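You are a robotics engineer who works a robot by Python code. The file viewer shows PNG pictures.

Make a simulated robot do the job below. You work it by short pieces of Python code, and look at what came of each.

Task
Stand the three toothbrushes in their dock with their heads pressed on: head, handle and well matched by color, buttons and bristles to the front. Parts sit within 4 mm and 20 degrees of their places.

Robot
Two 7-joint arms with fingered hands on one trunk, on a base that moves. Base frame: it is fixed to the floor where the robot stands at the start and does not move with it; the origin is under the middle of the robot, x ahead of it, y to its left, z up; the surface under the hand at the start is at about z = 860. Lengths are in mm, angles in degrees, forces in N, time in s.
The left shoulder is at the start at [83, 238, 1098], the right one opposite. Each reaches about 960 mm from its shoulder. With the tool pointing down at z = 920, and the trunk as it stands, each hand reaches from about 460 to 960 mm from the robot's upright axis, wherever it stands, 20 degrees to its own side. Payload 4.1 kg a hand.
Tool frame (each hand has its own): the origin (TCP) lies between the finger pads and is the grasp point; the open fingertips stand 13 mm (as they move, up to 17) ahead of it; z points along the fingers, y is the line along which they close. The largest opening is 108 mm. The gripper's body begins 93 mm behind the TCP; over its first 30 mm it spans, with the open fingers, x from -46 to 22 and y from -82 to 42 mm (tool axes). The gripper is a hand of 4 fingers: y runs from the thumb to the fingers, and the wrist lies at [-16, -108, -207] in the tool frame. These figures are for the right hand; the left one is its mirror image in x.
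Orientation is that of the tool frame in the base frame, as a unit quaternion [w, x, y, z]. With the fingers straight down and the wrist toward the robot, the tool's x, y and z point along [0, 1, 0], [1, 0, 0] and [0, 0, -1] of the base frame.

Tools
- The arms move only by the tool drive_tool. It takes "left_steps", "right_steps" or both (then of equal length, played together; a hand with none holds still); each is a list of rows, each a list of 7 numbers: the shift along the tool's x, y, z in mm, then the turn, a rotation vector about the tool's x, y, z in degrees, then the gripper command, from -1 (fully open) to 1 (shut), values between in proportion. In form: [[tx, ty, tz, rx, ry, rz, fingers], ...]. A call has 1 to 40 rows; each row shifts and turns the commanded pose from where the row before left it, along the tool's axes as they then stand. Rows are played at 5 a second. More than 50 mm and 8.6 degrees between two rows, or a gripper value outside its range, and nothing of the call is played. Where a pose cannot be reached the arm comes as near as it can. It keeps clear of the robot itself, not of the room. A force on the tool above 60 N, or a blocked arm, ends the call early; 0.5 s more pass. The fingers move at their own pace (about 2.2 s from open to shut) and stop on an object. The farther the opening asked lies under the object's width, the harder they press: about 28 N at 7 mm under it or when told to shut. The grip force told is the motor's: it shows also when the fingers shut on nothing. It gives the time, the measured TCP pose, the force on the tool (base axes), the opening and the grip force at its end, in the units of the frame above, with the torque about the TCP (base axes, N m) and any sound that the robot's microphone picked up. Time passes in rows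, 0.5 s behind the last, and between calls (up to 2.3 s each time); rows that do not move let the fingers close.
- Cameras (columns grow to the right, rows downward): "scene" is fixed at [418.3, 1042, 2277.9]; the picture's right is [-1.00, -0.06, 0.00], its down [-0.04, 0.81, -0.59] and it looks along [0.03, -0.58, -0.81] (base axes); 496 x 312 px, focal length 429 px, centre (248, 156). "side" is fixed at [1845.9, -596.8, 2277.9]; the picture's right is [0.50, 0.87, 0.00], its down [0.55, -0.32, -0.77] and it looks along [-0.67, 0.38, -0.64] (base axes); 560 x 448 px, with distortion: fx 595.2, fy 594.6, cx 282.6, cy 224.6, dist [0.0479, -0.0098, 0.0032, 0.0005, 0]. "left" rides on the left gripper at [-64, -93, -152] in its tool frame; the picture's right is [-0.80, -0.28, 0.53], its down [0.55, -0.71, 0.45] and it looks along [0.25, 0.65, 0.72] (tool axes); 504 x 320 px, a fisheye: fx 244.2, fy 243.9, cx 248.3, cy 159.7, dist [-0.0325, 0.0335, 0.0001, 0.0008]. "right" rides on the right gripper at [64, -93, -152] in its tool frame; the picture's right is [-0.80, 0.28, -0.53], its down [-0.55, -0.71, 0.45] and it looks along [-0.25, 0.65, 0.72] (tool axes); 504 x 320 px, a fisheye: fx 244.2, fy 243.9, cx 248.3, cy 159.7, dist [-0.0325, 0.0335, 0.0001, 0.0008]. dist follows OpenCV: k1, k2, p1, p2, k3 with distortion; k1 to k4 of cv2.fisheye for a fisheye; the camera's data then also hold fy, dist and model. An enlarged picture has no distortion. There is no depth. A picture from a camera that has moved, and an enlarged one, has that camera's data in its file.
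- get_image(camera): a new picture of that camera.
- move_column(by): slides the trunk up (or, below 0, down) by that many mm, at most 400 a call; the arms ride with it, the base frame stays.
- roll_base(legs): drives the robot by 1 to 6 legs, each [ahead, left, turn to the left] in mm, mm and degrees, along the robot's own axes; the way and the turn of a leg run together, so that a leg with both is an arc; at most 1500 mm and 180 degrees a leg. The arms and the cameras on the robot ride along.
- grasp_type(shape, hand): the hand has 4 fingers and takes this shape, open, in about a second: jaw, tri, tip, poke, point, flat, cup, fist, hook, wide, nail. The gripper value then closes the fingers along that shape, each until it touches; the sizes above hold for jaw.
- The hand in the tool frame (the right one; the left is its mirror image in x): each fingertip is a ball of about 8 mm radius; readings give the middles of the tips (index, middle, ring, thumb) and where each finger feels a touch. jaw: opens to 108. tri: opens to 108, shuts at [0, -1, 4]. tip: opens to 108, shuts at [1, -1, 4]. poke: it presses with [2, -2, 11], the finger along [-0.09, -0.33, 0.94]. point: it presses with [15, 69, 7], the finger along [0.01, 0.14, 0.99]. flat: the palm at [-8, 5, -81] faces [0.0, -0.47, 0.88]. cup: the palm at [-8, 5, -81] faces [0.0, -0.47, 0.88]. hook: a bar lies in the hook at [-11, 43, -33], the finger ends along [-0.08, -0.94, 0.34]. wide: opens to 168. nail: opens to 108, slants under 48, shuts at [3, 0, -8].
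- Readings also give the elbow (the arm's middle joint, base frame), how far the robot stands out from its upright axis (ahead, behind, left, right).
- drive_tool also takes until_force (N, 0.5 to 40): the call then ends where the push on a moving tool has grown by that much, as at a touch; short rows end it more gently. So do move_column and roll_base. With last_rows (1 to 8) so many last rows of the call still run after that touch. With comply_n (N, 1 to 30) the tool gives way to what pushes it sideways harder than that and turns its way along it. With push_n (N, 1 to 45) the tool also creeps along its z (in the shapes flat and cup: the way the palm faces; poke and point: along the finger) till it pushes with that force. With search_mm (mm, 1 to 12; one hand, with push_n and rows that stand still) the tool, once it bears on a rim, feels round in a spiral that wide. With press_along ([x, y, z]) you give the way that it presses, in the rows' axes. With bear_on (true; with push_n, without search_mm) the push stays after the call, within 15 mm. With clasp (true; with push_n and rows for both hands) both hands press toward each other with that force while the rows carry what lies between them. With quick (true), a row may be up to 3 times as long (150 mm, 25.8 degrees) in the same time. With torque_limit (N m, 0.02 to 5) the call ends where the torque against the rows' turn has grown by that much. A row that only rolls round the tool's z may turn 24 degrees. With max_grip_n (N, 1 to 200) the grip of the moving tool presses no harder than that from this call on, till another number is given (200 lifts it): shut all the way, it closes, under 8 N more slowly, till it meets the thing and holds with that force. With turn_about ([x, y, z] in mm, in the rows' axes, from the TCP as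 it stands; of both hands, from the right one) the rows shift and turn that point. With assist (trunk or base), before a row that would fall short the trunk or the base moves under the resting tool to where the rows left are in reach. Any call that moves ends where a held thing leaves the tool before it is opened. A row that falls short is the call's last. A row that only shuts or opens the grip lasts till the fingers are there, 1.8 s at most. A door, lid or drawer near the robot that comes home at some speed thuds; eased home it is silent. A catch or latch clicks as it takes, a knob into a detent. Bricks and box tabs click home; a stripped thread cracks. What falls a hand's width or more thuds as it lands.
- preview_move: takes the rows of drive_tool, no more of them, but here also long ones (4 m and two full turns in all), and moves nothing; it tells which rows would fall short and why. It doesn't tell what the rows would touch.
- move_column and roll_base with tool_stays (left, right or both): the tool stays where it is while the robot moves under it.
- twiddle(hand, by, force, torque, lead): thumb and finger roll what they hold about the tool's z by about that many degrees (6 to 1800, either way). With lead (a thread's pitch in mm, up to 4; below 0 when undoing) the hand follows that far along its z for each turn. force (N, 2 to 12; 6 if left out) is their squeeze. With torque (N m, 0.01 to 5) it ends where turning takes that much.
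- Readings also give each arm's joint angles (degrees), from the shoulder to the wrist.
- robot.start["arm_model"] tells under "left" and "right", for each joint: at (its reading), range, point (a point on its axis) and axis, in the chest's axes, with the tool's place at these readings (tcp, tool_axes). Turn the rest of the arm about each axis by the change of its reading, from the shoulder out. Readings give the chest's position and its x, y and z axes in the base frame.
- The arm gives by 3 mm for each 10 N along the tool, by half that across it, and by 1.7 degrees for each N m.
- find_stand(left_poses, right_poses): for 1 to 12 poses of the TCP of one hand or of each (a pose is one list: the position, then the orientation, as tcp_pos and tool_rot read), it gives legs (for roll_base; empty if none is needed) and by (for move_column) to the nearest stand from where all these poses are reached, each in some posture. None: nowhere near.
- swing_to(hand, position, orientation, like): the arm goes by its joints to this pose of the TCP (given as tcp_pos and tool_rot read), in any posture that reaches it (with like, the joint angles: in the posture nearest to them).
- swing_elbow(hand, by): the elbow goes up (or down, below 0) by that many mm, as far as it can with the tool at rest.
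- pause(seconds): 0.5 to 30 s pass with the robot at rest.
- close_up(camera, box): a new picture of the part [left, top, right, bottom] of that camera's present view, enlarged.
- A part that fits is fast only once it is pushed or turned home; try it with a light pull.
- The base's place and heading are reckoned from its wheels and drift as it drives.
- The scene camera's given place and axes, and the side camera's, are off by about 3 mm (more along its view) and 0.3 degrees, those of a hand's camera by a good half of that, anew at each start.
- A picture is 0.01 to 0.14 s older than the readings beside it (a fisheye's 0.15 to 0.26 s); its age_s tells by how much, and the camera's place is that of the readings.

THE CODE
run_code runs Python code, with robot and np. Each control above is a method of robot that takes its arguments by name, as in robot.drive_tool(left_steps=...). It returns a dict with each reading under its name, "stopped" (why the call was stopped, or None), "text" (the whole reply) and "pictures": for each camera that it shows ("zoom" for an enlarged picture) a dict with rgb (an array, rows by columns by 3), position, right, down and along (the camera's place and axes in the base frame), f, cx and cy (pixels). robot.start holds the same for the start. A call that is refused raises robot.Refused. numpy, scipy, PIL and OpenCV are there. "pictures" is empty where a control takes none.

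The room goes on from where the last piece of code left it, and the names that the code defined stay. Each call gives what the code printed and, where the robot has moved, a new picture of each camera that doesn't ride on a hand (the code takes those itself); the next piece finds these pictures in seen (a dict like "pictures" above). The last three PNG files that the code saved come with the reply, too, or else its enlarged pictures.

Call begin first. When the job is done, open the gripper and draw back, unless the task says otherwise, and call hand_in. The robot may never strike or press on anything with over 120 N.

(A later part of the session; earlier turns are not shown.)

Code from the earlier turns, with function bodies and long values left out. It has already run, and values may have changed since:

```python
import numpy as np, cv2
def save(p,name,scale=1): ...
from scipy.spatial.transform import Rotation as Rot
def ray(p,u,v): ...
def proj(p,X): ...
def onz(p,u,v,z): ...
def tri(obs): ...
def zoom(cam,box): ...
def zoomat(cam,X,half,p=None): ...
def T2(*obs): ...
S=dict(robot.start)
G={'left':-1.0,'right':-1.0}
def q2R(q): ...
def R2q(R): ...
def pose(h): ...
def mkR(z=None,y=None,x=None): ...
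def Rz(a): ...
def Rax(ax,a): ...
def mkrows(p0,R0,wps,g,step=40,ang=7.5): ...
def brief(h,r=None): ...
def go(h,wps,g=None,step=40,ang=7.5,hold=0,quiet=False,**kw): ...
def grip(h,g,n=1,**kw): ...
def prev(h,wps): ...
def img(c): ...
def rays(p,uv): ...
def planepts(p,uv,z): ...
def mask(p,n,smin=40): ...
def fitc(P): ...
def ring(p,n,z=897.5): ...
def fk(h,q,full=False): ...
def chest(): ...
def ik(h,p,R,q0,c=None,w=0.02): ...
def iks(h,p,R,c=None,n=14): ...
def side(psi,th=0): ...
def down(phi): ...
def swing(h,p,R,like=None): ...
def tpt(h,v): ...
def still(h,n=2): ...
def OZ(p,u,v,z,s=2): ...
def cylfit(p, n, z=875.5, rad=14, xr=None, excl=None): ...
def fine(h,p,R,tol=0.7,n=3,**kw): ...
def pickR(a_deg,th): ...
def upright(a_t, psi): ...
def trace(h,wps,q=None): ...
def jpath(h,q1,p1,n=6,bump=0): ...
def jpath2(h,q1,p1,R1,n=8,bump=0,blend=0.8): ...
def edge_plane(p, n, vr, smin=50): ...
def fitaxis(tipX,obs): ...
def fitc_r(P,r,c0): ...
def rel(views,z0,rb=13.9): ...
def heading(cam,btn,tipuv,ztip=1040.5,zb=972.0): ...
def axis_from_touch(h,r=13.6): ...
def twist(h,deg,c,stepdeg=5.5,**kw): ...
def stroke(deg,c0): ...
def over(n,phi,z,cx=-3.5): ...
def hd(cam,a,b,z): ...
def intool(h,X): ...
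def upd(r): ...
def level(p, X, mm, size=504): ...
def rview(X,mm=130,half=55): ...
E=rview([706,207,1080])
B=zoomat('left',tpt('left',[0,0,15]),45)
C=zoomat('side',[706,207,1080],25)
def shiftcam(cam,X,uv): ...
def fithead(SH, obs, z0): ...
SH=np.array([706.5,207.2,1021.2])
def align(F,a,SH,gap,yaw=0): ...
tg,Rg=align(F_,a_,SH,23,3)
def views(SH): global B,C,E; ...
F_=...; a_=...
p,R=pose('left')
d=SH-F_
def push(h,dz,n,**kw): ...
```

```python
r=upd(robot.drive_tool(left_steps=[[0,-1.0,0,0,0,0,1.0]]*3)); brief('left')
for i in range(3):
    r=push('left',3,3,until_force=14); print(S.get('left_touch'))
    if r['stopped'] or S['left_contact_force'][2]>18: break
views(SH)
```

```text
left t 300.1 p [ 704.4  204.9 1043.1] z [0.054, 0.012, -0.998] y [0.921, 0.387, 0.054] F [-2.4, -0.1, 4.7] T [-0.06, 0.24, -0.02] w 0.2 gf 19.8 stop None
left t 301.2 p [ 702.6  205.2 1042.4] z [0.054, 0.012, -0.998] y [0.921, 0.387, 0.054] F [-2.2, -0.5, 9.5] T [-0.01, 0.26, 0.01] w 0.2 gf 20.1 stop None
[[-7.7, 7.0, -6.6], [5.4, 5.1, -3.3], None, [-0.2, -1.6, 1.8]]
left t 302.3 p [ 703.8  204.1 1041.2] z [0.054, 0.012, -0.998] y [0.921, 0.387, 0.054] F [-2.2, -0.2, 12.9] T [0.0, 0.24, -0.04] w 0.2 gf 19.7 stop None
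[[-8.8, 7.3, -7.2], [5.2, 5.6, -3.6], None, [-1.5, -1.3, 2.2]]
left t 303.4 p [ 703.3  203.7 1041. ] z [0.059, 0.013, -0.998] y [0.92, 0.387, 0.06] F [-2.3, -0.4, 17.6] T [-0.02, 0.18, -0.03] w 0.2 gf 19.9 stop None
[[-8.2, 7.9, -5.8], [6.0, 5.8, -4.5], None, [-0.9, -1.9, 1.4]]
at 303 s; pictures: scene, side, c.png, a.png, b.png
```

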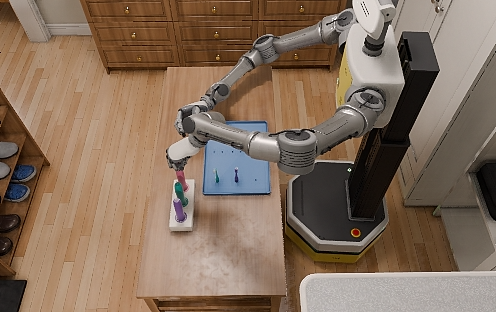

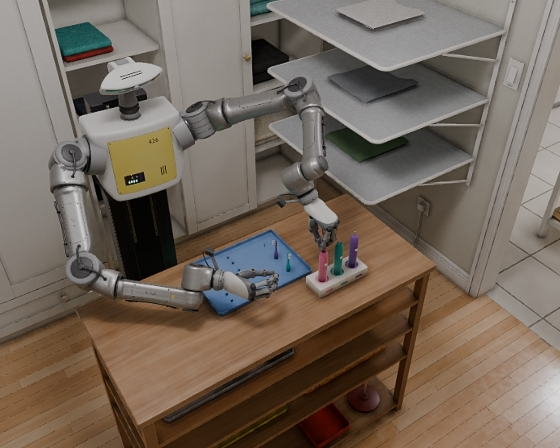

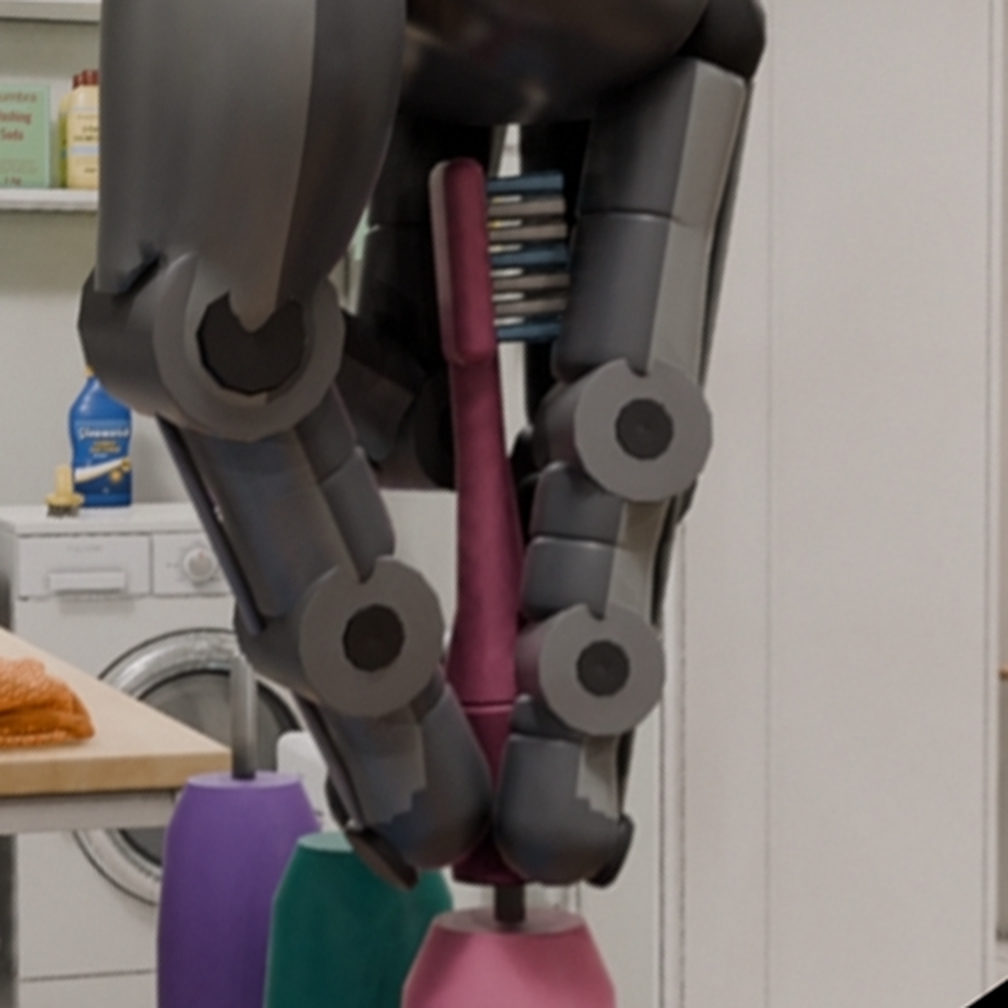

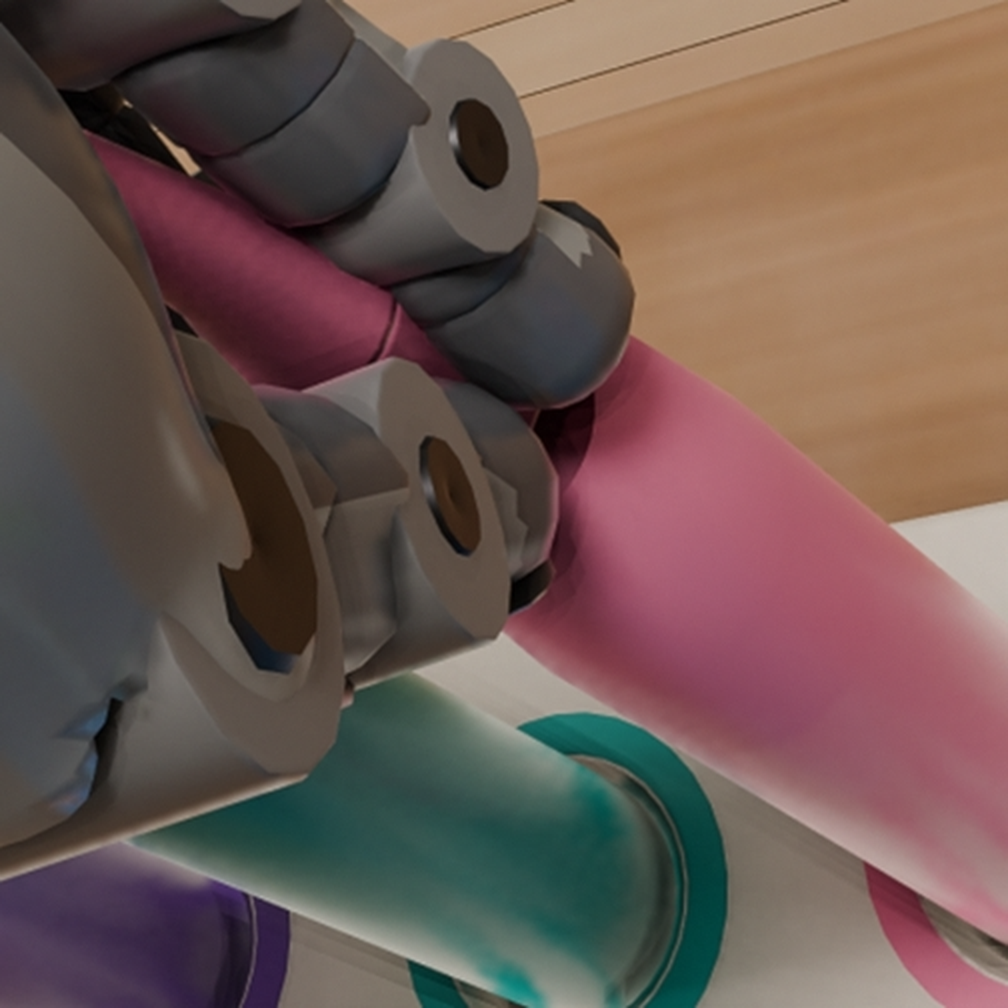

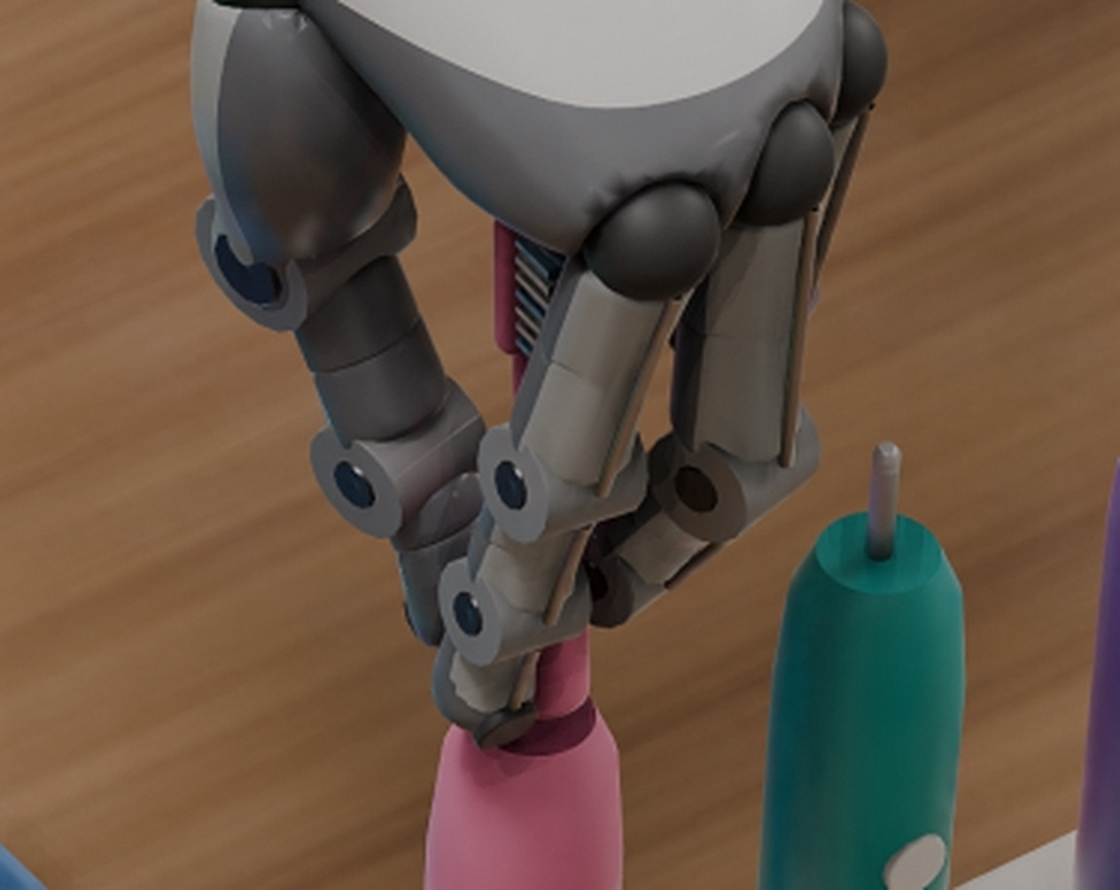

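```python
push('left',-4.5,3)
grip('left',0.8,n=2,max_grip_n=8); print(S['left_fingertips'],S.get('left_touch'))
grip('left',0.55,n=2); print(S['left_fingertips'],S.get('left_touch'))
grip('left',0.15,n=2); print(S['left_fingertips'],S.get('left_touch'))
views(SH)
```

```text
left t 304.5 p [ 702.5  205.  1040.3] z [0.055, 0.011, -0.998] y [0.92, 0.388, 0.055] F [-1.3, -0.9, 10.1] T [-0.14, 0.18, 0.01] w 0.2 gf 19.3 stop None
left t 308.5 p [ 702.2  204.6 1040.6] z [0.052, 0.002, -0.999] y [0.92, 0.388, 0.048] F [0.4, -0.1, 1.0] T [-0.01, 0.0, -0.02] w 13.0 gf 0.1 stop None
[[-9.6, 9.9, 3.3], [8.1, 16.9, 5.2], [26.8, -7.4, -59.5], [1.0, -13.9, 3.0]] None
left t 309.4 p [ 702.3  204.7 1040.4] z [0.052, 0.002, -0.999] y [0.92, 0.388, 0.048] F [0.1, -0.2, 0.0] T [0.03, 0.01, -0.03] w 24.2 gf 0.0 stop None
[[-10.1, 19.7, 4.2], [9.9, 19.3, 3.0], [26.8, -7.4, -59.5], [1.0, -19.5, 3.1]] None
left t 310.6 p [ 702.3  204.7 1040.4] z [0.052, 0.002, -0.999] y [0.92, 0.388, 0.048] F [0.4, -0.1, -0.1] T [0.05, 0.02, 0.01] w 45.1 gf 0.2 stop None
[[-9.9, 31.1, 4.0], [10.0, 31.4, 4.1], [26.8, -7.4, -59.5], [2.8, -31.8, 3.0]] None
at 311 s; pictures: scene, side, c.png, a.png, b.png
```

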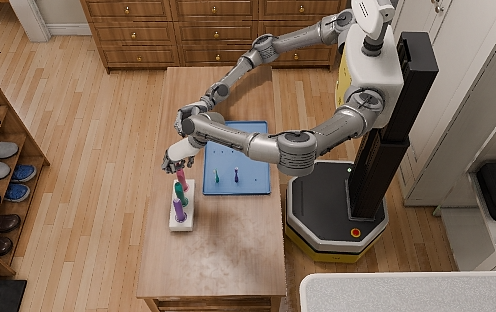

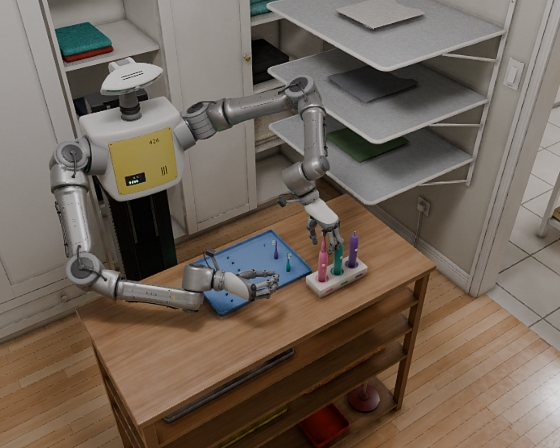

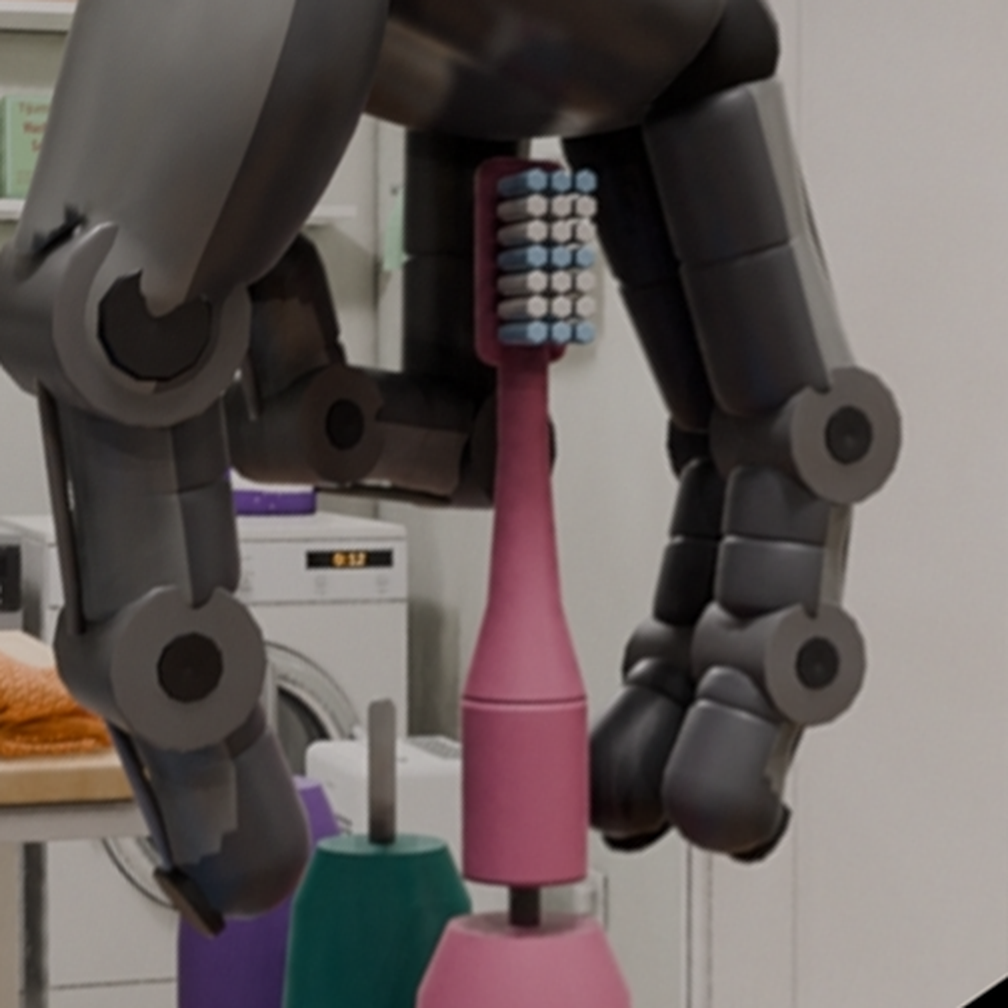

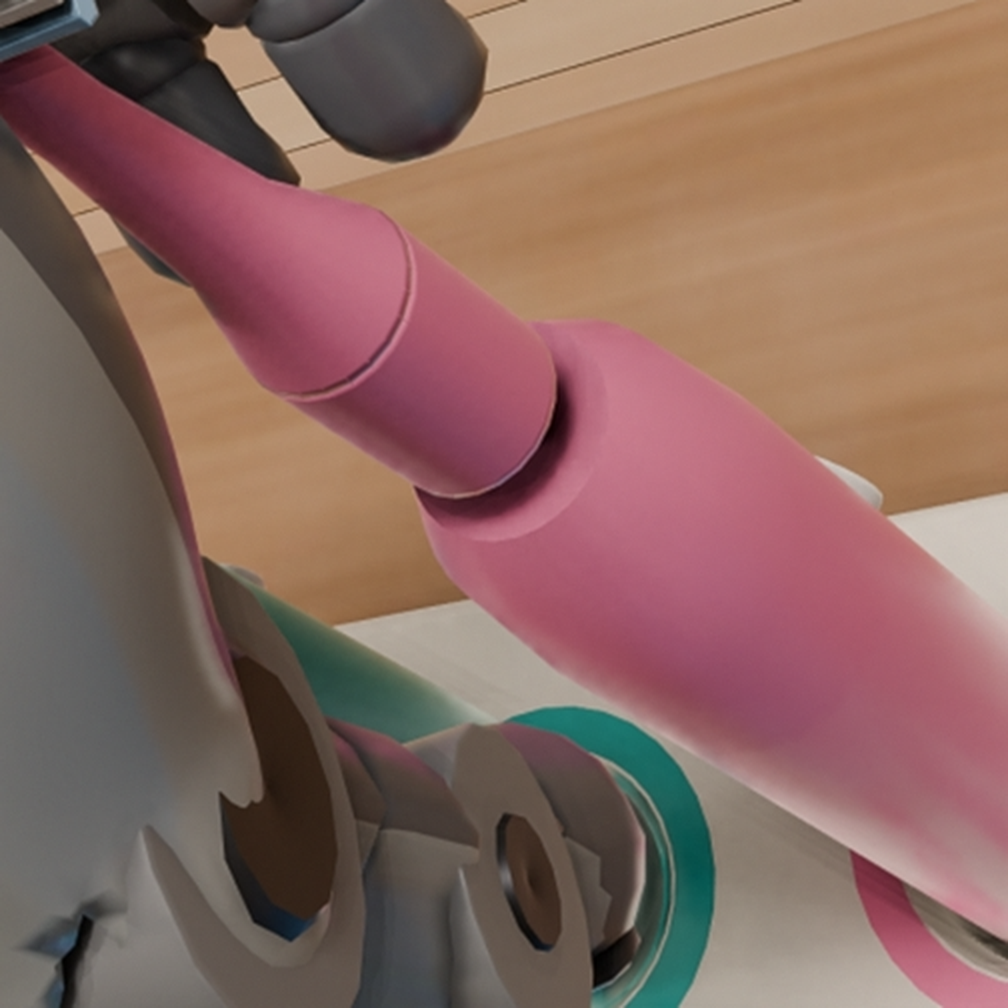

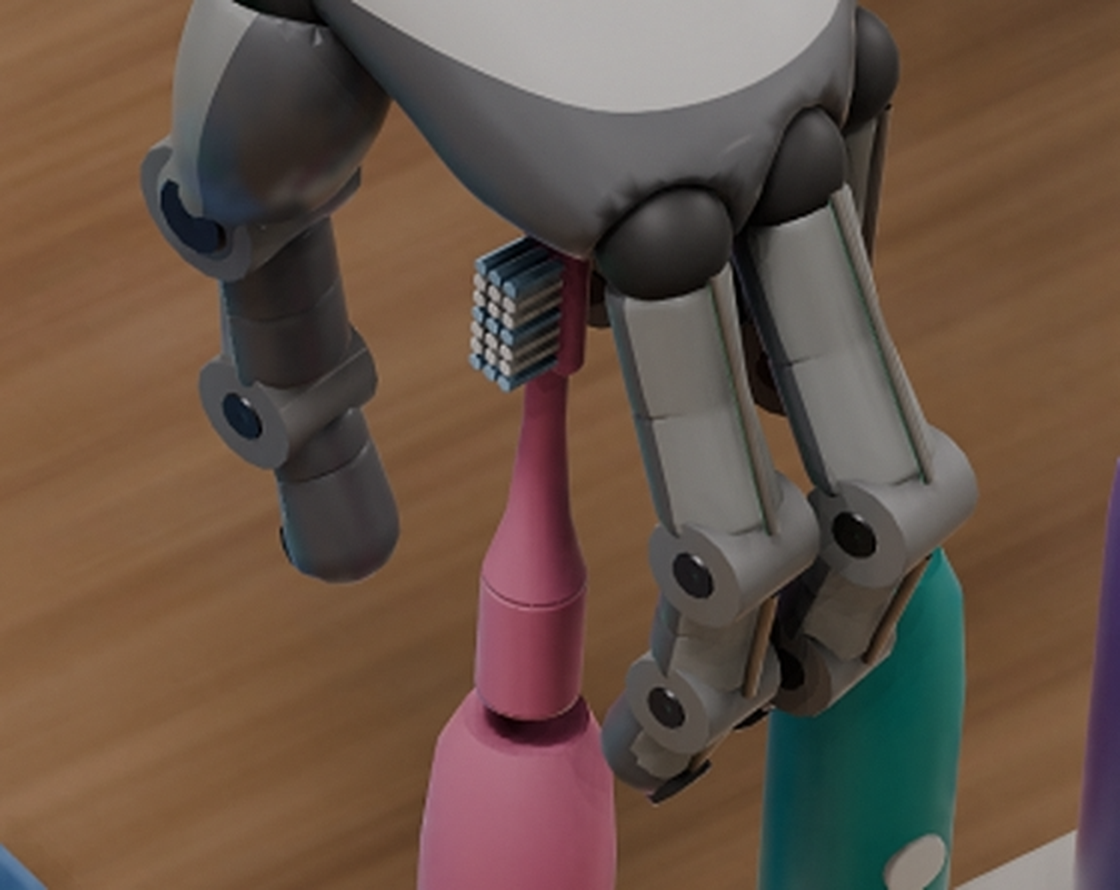

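```python
c1=fitc_r(planepts(B,np.array([(450,497),(500,482),(540,445),(556,385),(545,345)])/2,1025.9),7.5,[706,207]); c2=fitc_r(planepts(B,np.array([(300,398),(350,382),(392,338),(413,280),(400,228)])/2,1046.9),7.5,[706,207]); print(c1,c2,intool('left',[*c1[0],1025.9]))
print('heading',hd(C,(540,250),(495,275),1104),hd(C,(550,362),(505,384),1086))
print(OZ(C,530,700,1025.9))
AX=np.array([*c1[0],0])
print(S['left_joint angles'])
R=down(6); P=AX+[0,0,1045]-R@np.array([0.3,-2.2,0])
p,R0=pose('left')
print(prev('left',[(p+[0,0,5],R0),(P,R)])['text'])
go('left',[(p+[0,0,6],R0),(P+[0,0,1],R)],step=3,ang=3,hold=1,until_force=2)
fine('left',P,R,tol=0.9,n=2); print(S['left_joint angles'])
views(SH)
```

```text
(array([709.8, 206.8]), np.float64(0.0752595766659293)) (array([709.9, 207.1]), np.float64(0.07409626594587868)) [-0.7  7.  14.9]
heading (-80.3, 8.4) (-84.0, 8.0)
[ 707.5  203.7 1025.9]
[104.2, 74.0, -107.2, 91.3, -105.7, 54.9, -109.6]
every row is in reach
left fingertips at the last pose, as now bent (base frame): [[746.0, 201.0, 1037.0], [743.0, 221.0, 1037.0], [704.0, 233.0, 1101.0], [683.0, 207.0, 1038.0]]
left t 312.8 p [ 714.3  207.  1041.6] z [0.004, 0.013, -1.0] y [0.994, 0.11, 0.005] F [0.2, 0.5, -0.7] T [-0.02, -0.02, 0.02] w 45.1 gf 0.1 stop None
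left t 314.0 p [ 712.1  206.1 1044.9] z [0.004, 0.002, -1.0] y [0.994, 0.11, 0.004] F [0.2, -0.3, 0.0] T [0.01, 0.03, -0.01] w 45.2 gf 0.1 stop None
[100.1, 75.9, -104.0, 85.6, -93.3, 47.1, -138.1]
at 314 s; pictures: scene, side, c.png, a.png, b.png
```

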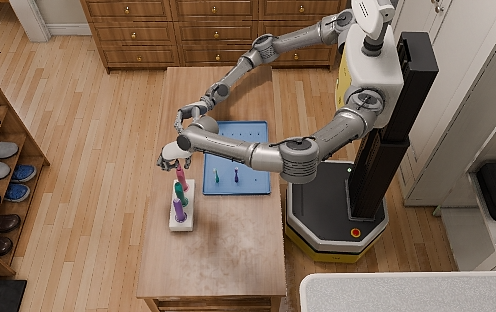

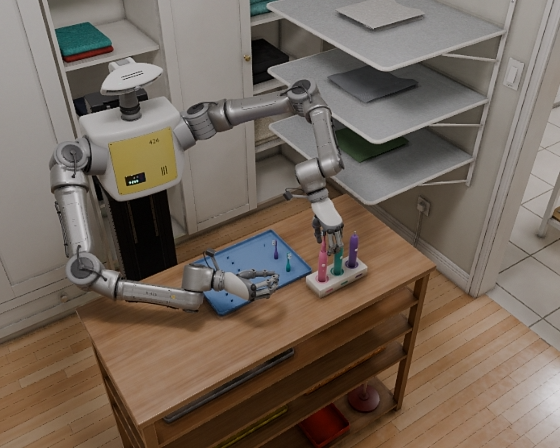

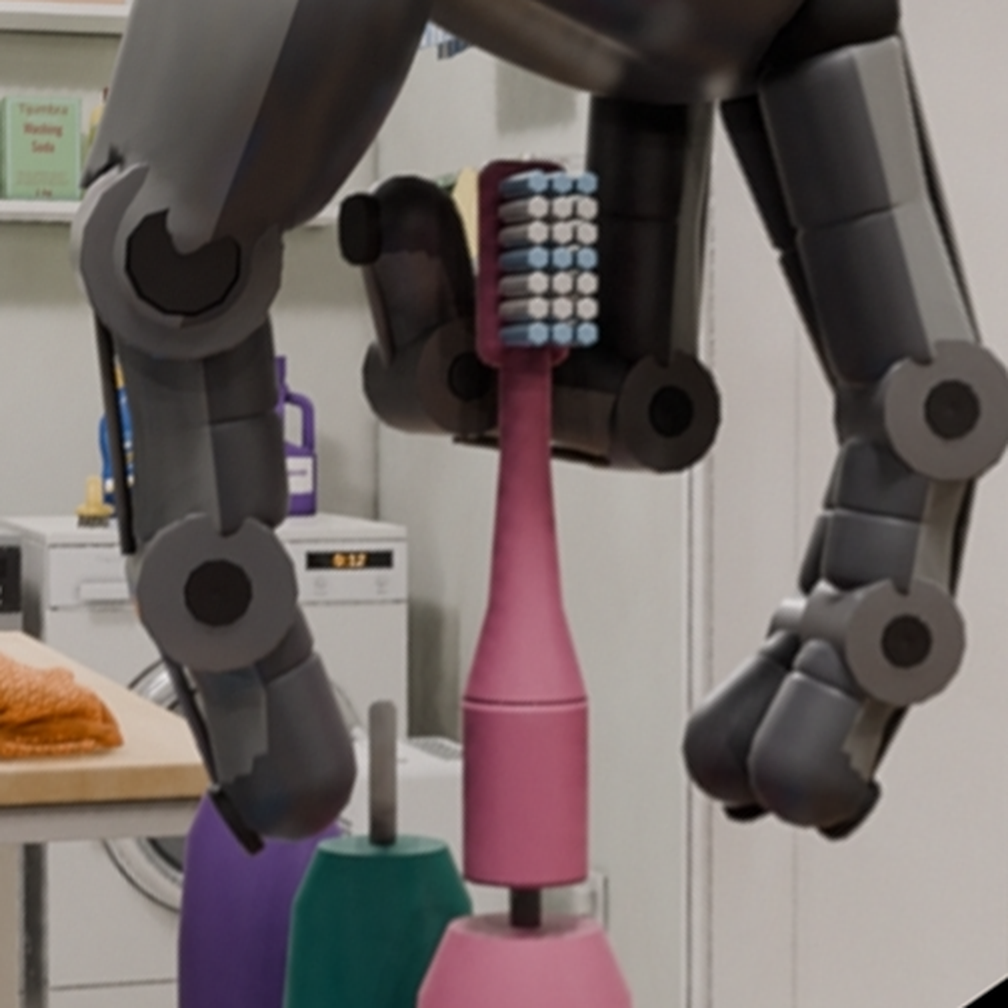

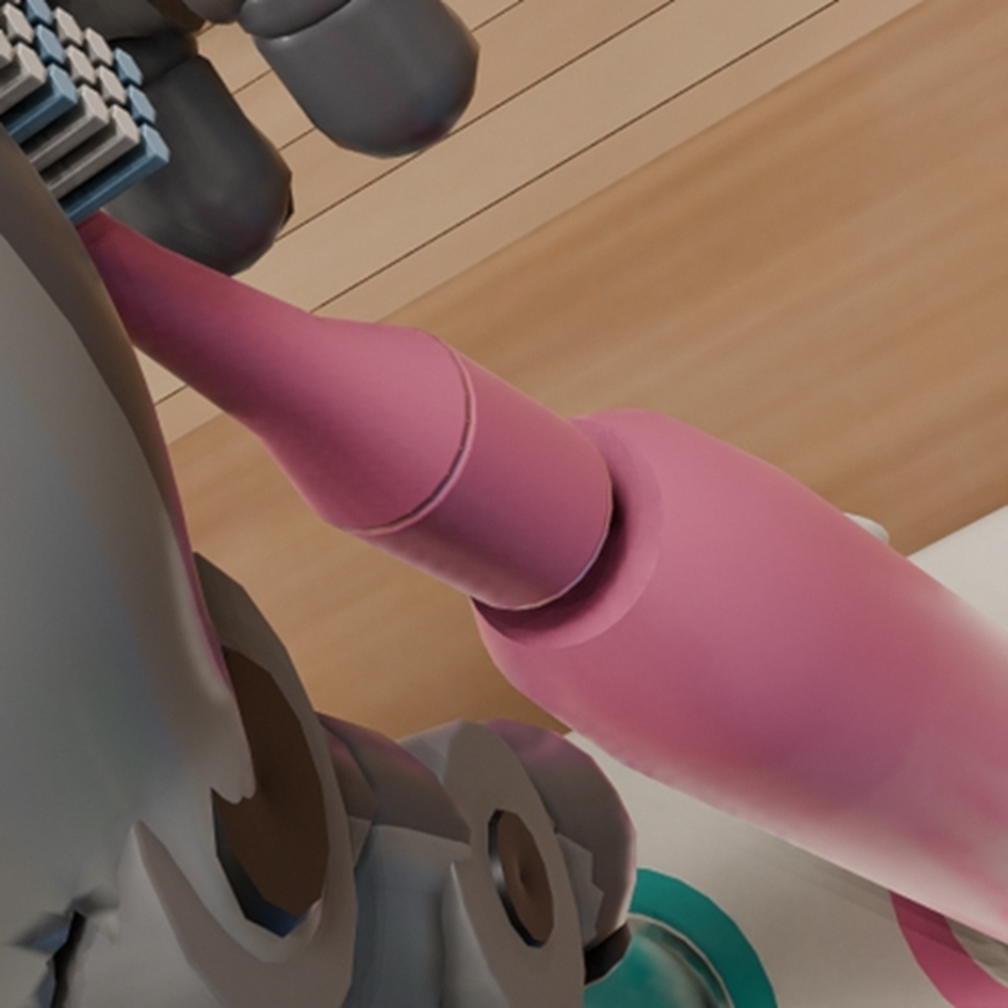

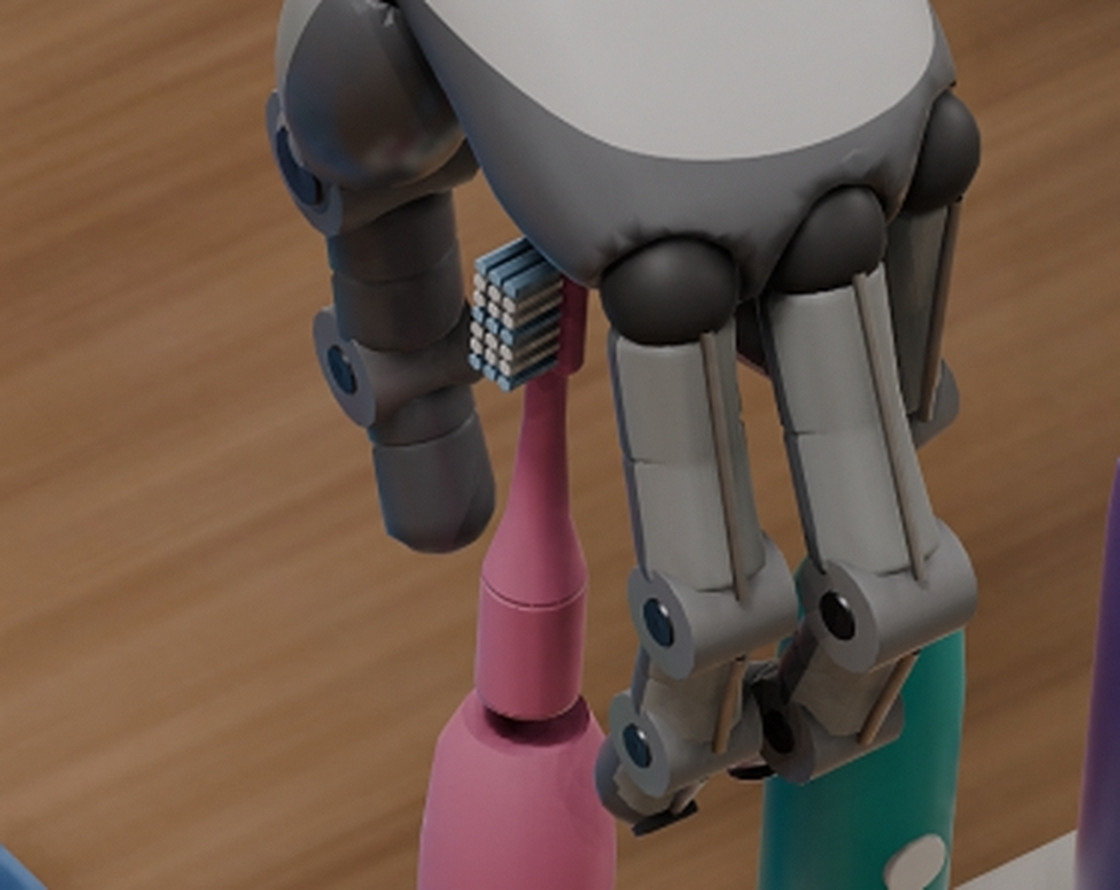

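```python
grip('left',0.6,n=2)
grip('left',0.93,n=1,max_grip_n=5); still('left',3); brief('left'); print(S['left_fingertips'],S.get('left_touch'))
c=np.array([0,-2.5])
r=twist('left',-43,c,stepdeg=4,torque_limit=0.1); print(S.get('left_touch'))
views(SH)
```

```text
left t 315.6 p [ 712.1  206.1 1044.9] z [0.004, 0.002, -1.0] y [0.994, 0.11, 0.004] F [0.3, 0.9, 0.8] T [0.04, 0.02, 0.0] w 19.2 gf 0.1 stop None
left t 316.7 p [ 712.2  206.2 1044.5] z [0.004, 0.002, -1.0] y [0.994, 0.11, 0.004] F [0.4, 0.0, 0.8] T [-0.03, -0.02, 0.0] w 7.7 gf 4.5 stop None
left t 317.5 p [ 712.1  206.2 1044.8] z [0.004, 0.002, -1.0] y [0.994, 0.11, 0.004] F [-1.6, 0.0, -0.5] T [-0.02, 0.02, 0.01] w 6.2 gf 5.2 stop None
[[-8.5, 12.6, 5.0], [9.5, 6.4, 2.7], [27.8, -5.5, -68.7], [0.0, -11.7, 2.7]] [[-6.4, 8.5, 4.2], None, None, [-3.1, -5.3, 2.4]]
left t 320.3 p [ 711.1  208.3 1044.9] z [0.007, 0.002, -1.0] y [0.654, 0.756, 0.006] F [-0.2, -0.1, -0.2] T [-0.03, -0.02, 0.03] w 6.2 gf 4.9 stop None
[[-7.2, 7.9, 4.6], None, None, [-2.5, -5.5, 3.2]]
at 320 s; pictures: scene, side, c.png, a.png, b.png
```

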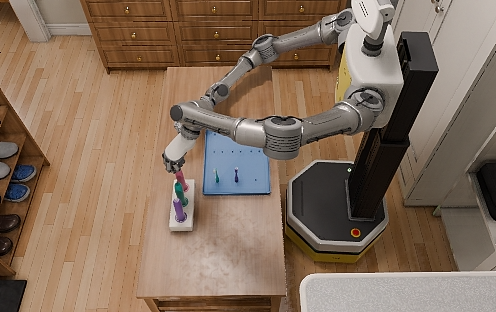

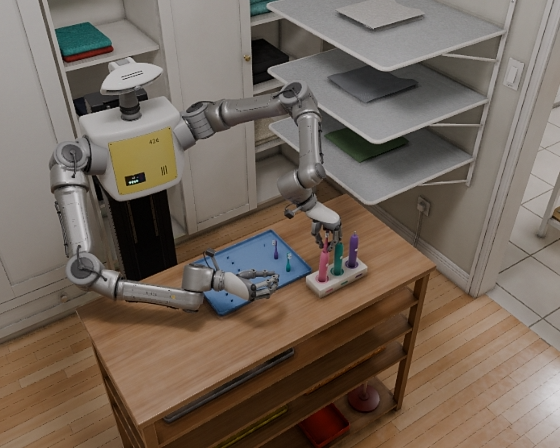

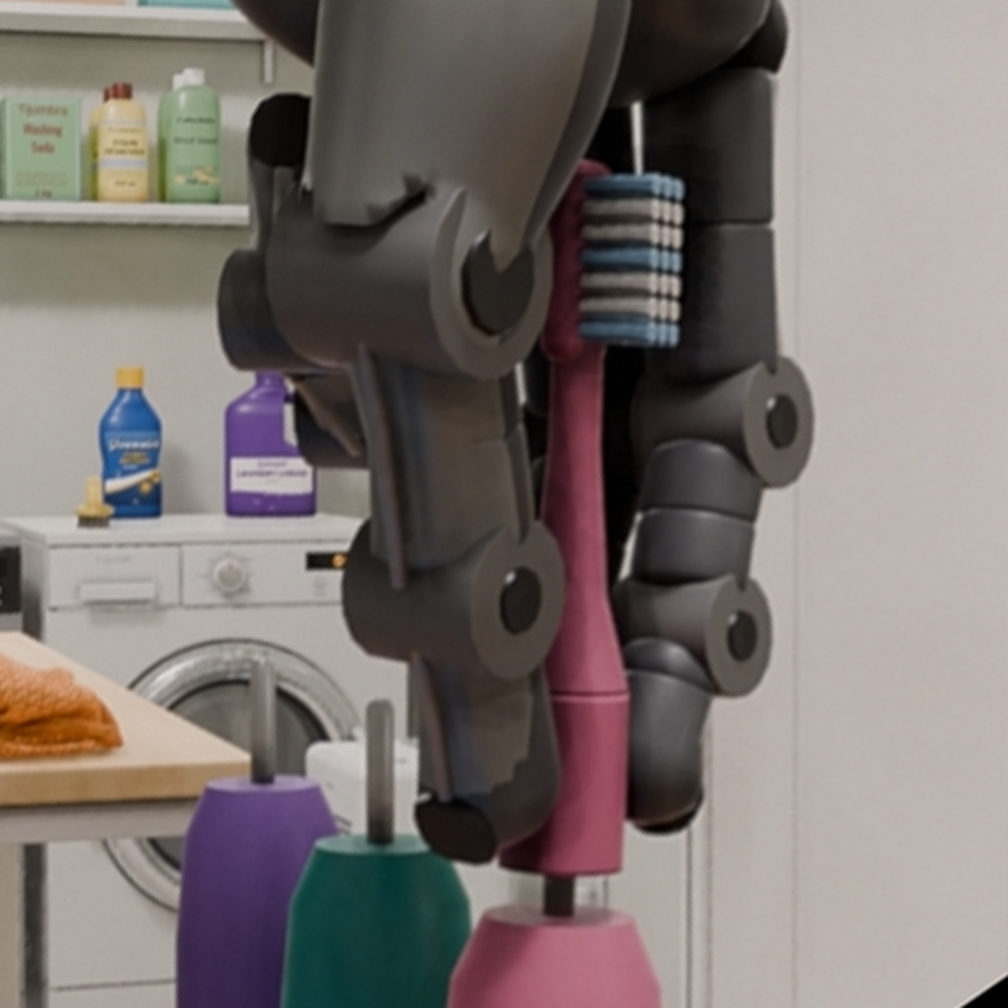

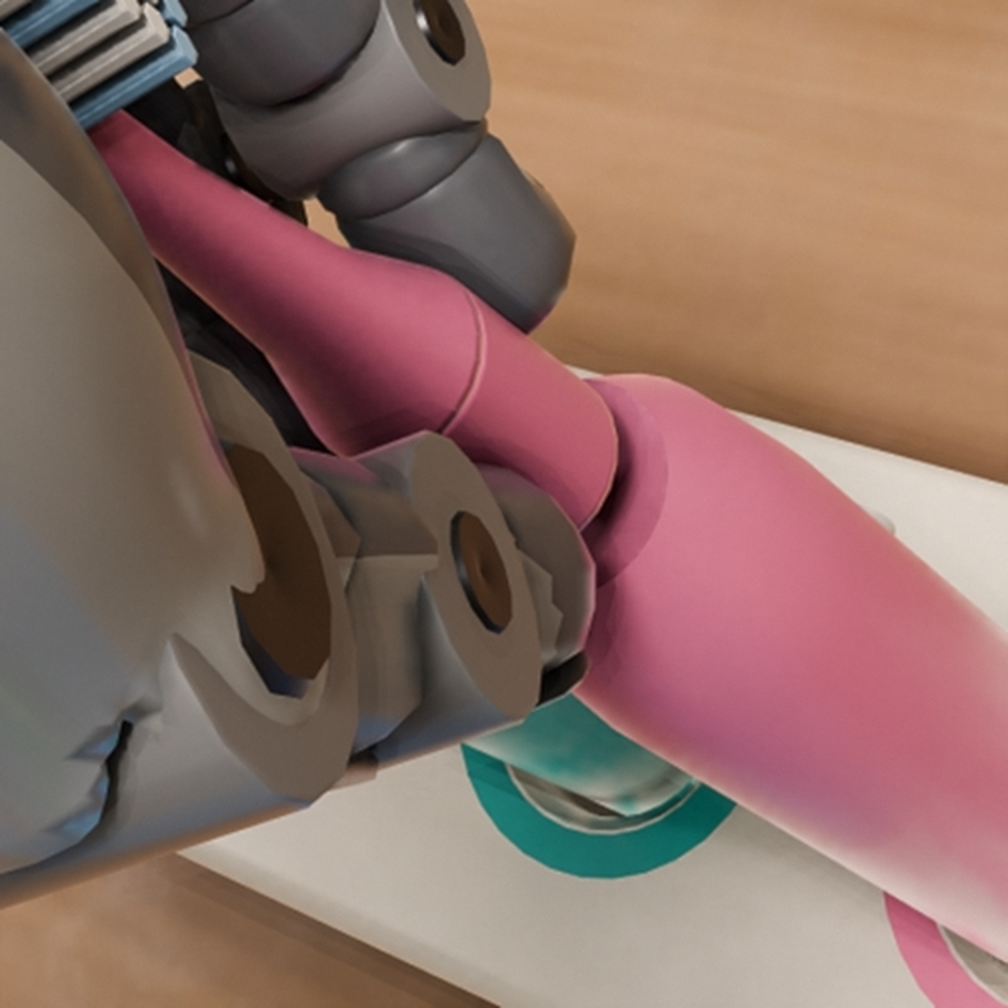

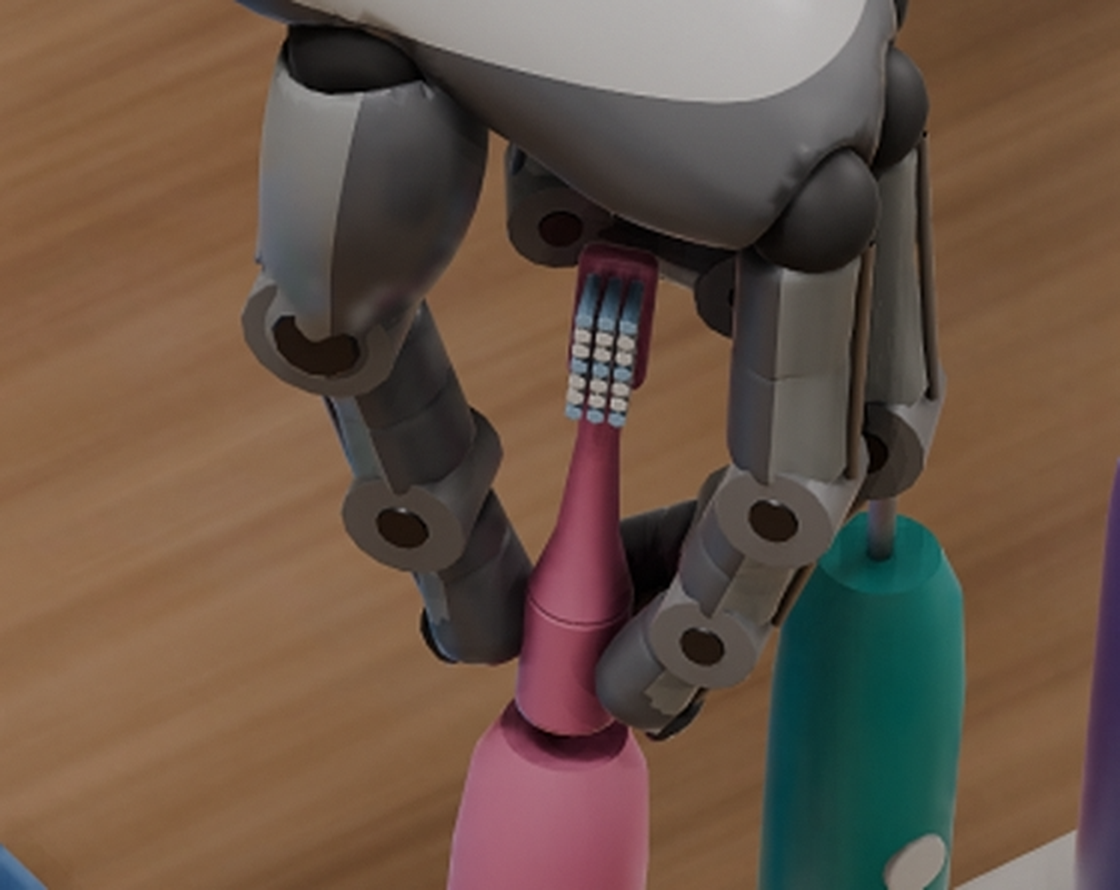

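```python
p,R=pose('left')
go('left',[(p+[-4.3,0.3,0],R)],step=1.5,hold=1)
grip('left',0.8,n=2); grip('left',0.5,n=2)
views(SH); save(C,'a.png',2)
r=twist('left',43,np.array([-3,0]),stepdeg=6)
E=rview(SH+[0,0,50],mm=120); save(E,'c.png',2)
C1=zoomat('side',SH+[0,0,-20],40); save(C1,'b.png',2)
```

```text
left t 321.1 p [ 706.   207.4 1045.3] z [0.004, 0.0, -1.0] y [0.656, 0.755, 0.003] F [-0.1, 0.3, 0.7] T [0.0, 0.02, 0.02] w 6.2 gf 4.9 stop None
   ['left_touch: [[-8.1, 7.2, 4.6], -, -, [-4.0, -6.1, 3.1]]']
left t 322.1 p [ 706.   207.5 1045.3] z [0.003, 0.003, -1.0] y [0.656, 0.755, 0.004] F [-0.3, -0.4, -0.5] T [-0.01, 0.0, 0.01] w 9.8 gf 0.0 stop None
left t 323.3 p [ 706.   207.5 1045.3] z [0.005, 0.002, -1.0] y [0.654, 0.756, 0.005] F [0.1, -1.0, 0.6] T [-0.02, -0.02, 0.03] w 25.3 gf 0.0 stop None
left t 325.5 p [ 707.9  209.5 1044.2] z [0.007, 0.002, -1.0] y [0.995, 0.103, 0.007] F [0.5, 0.4, 0.0] T [0.0, -0.02, 0.03] w 25.3 gf 0.0 stop None
at 326 s; pictures: scene, side, a.png, c.png, b.png
```

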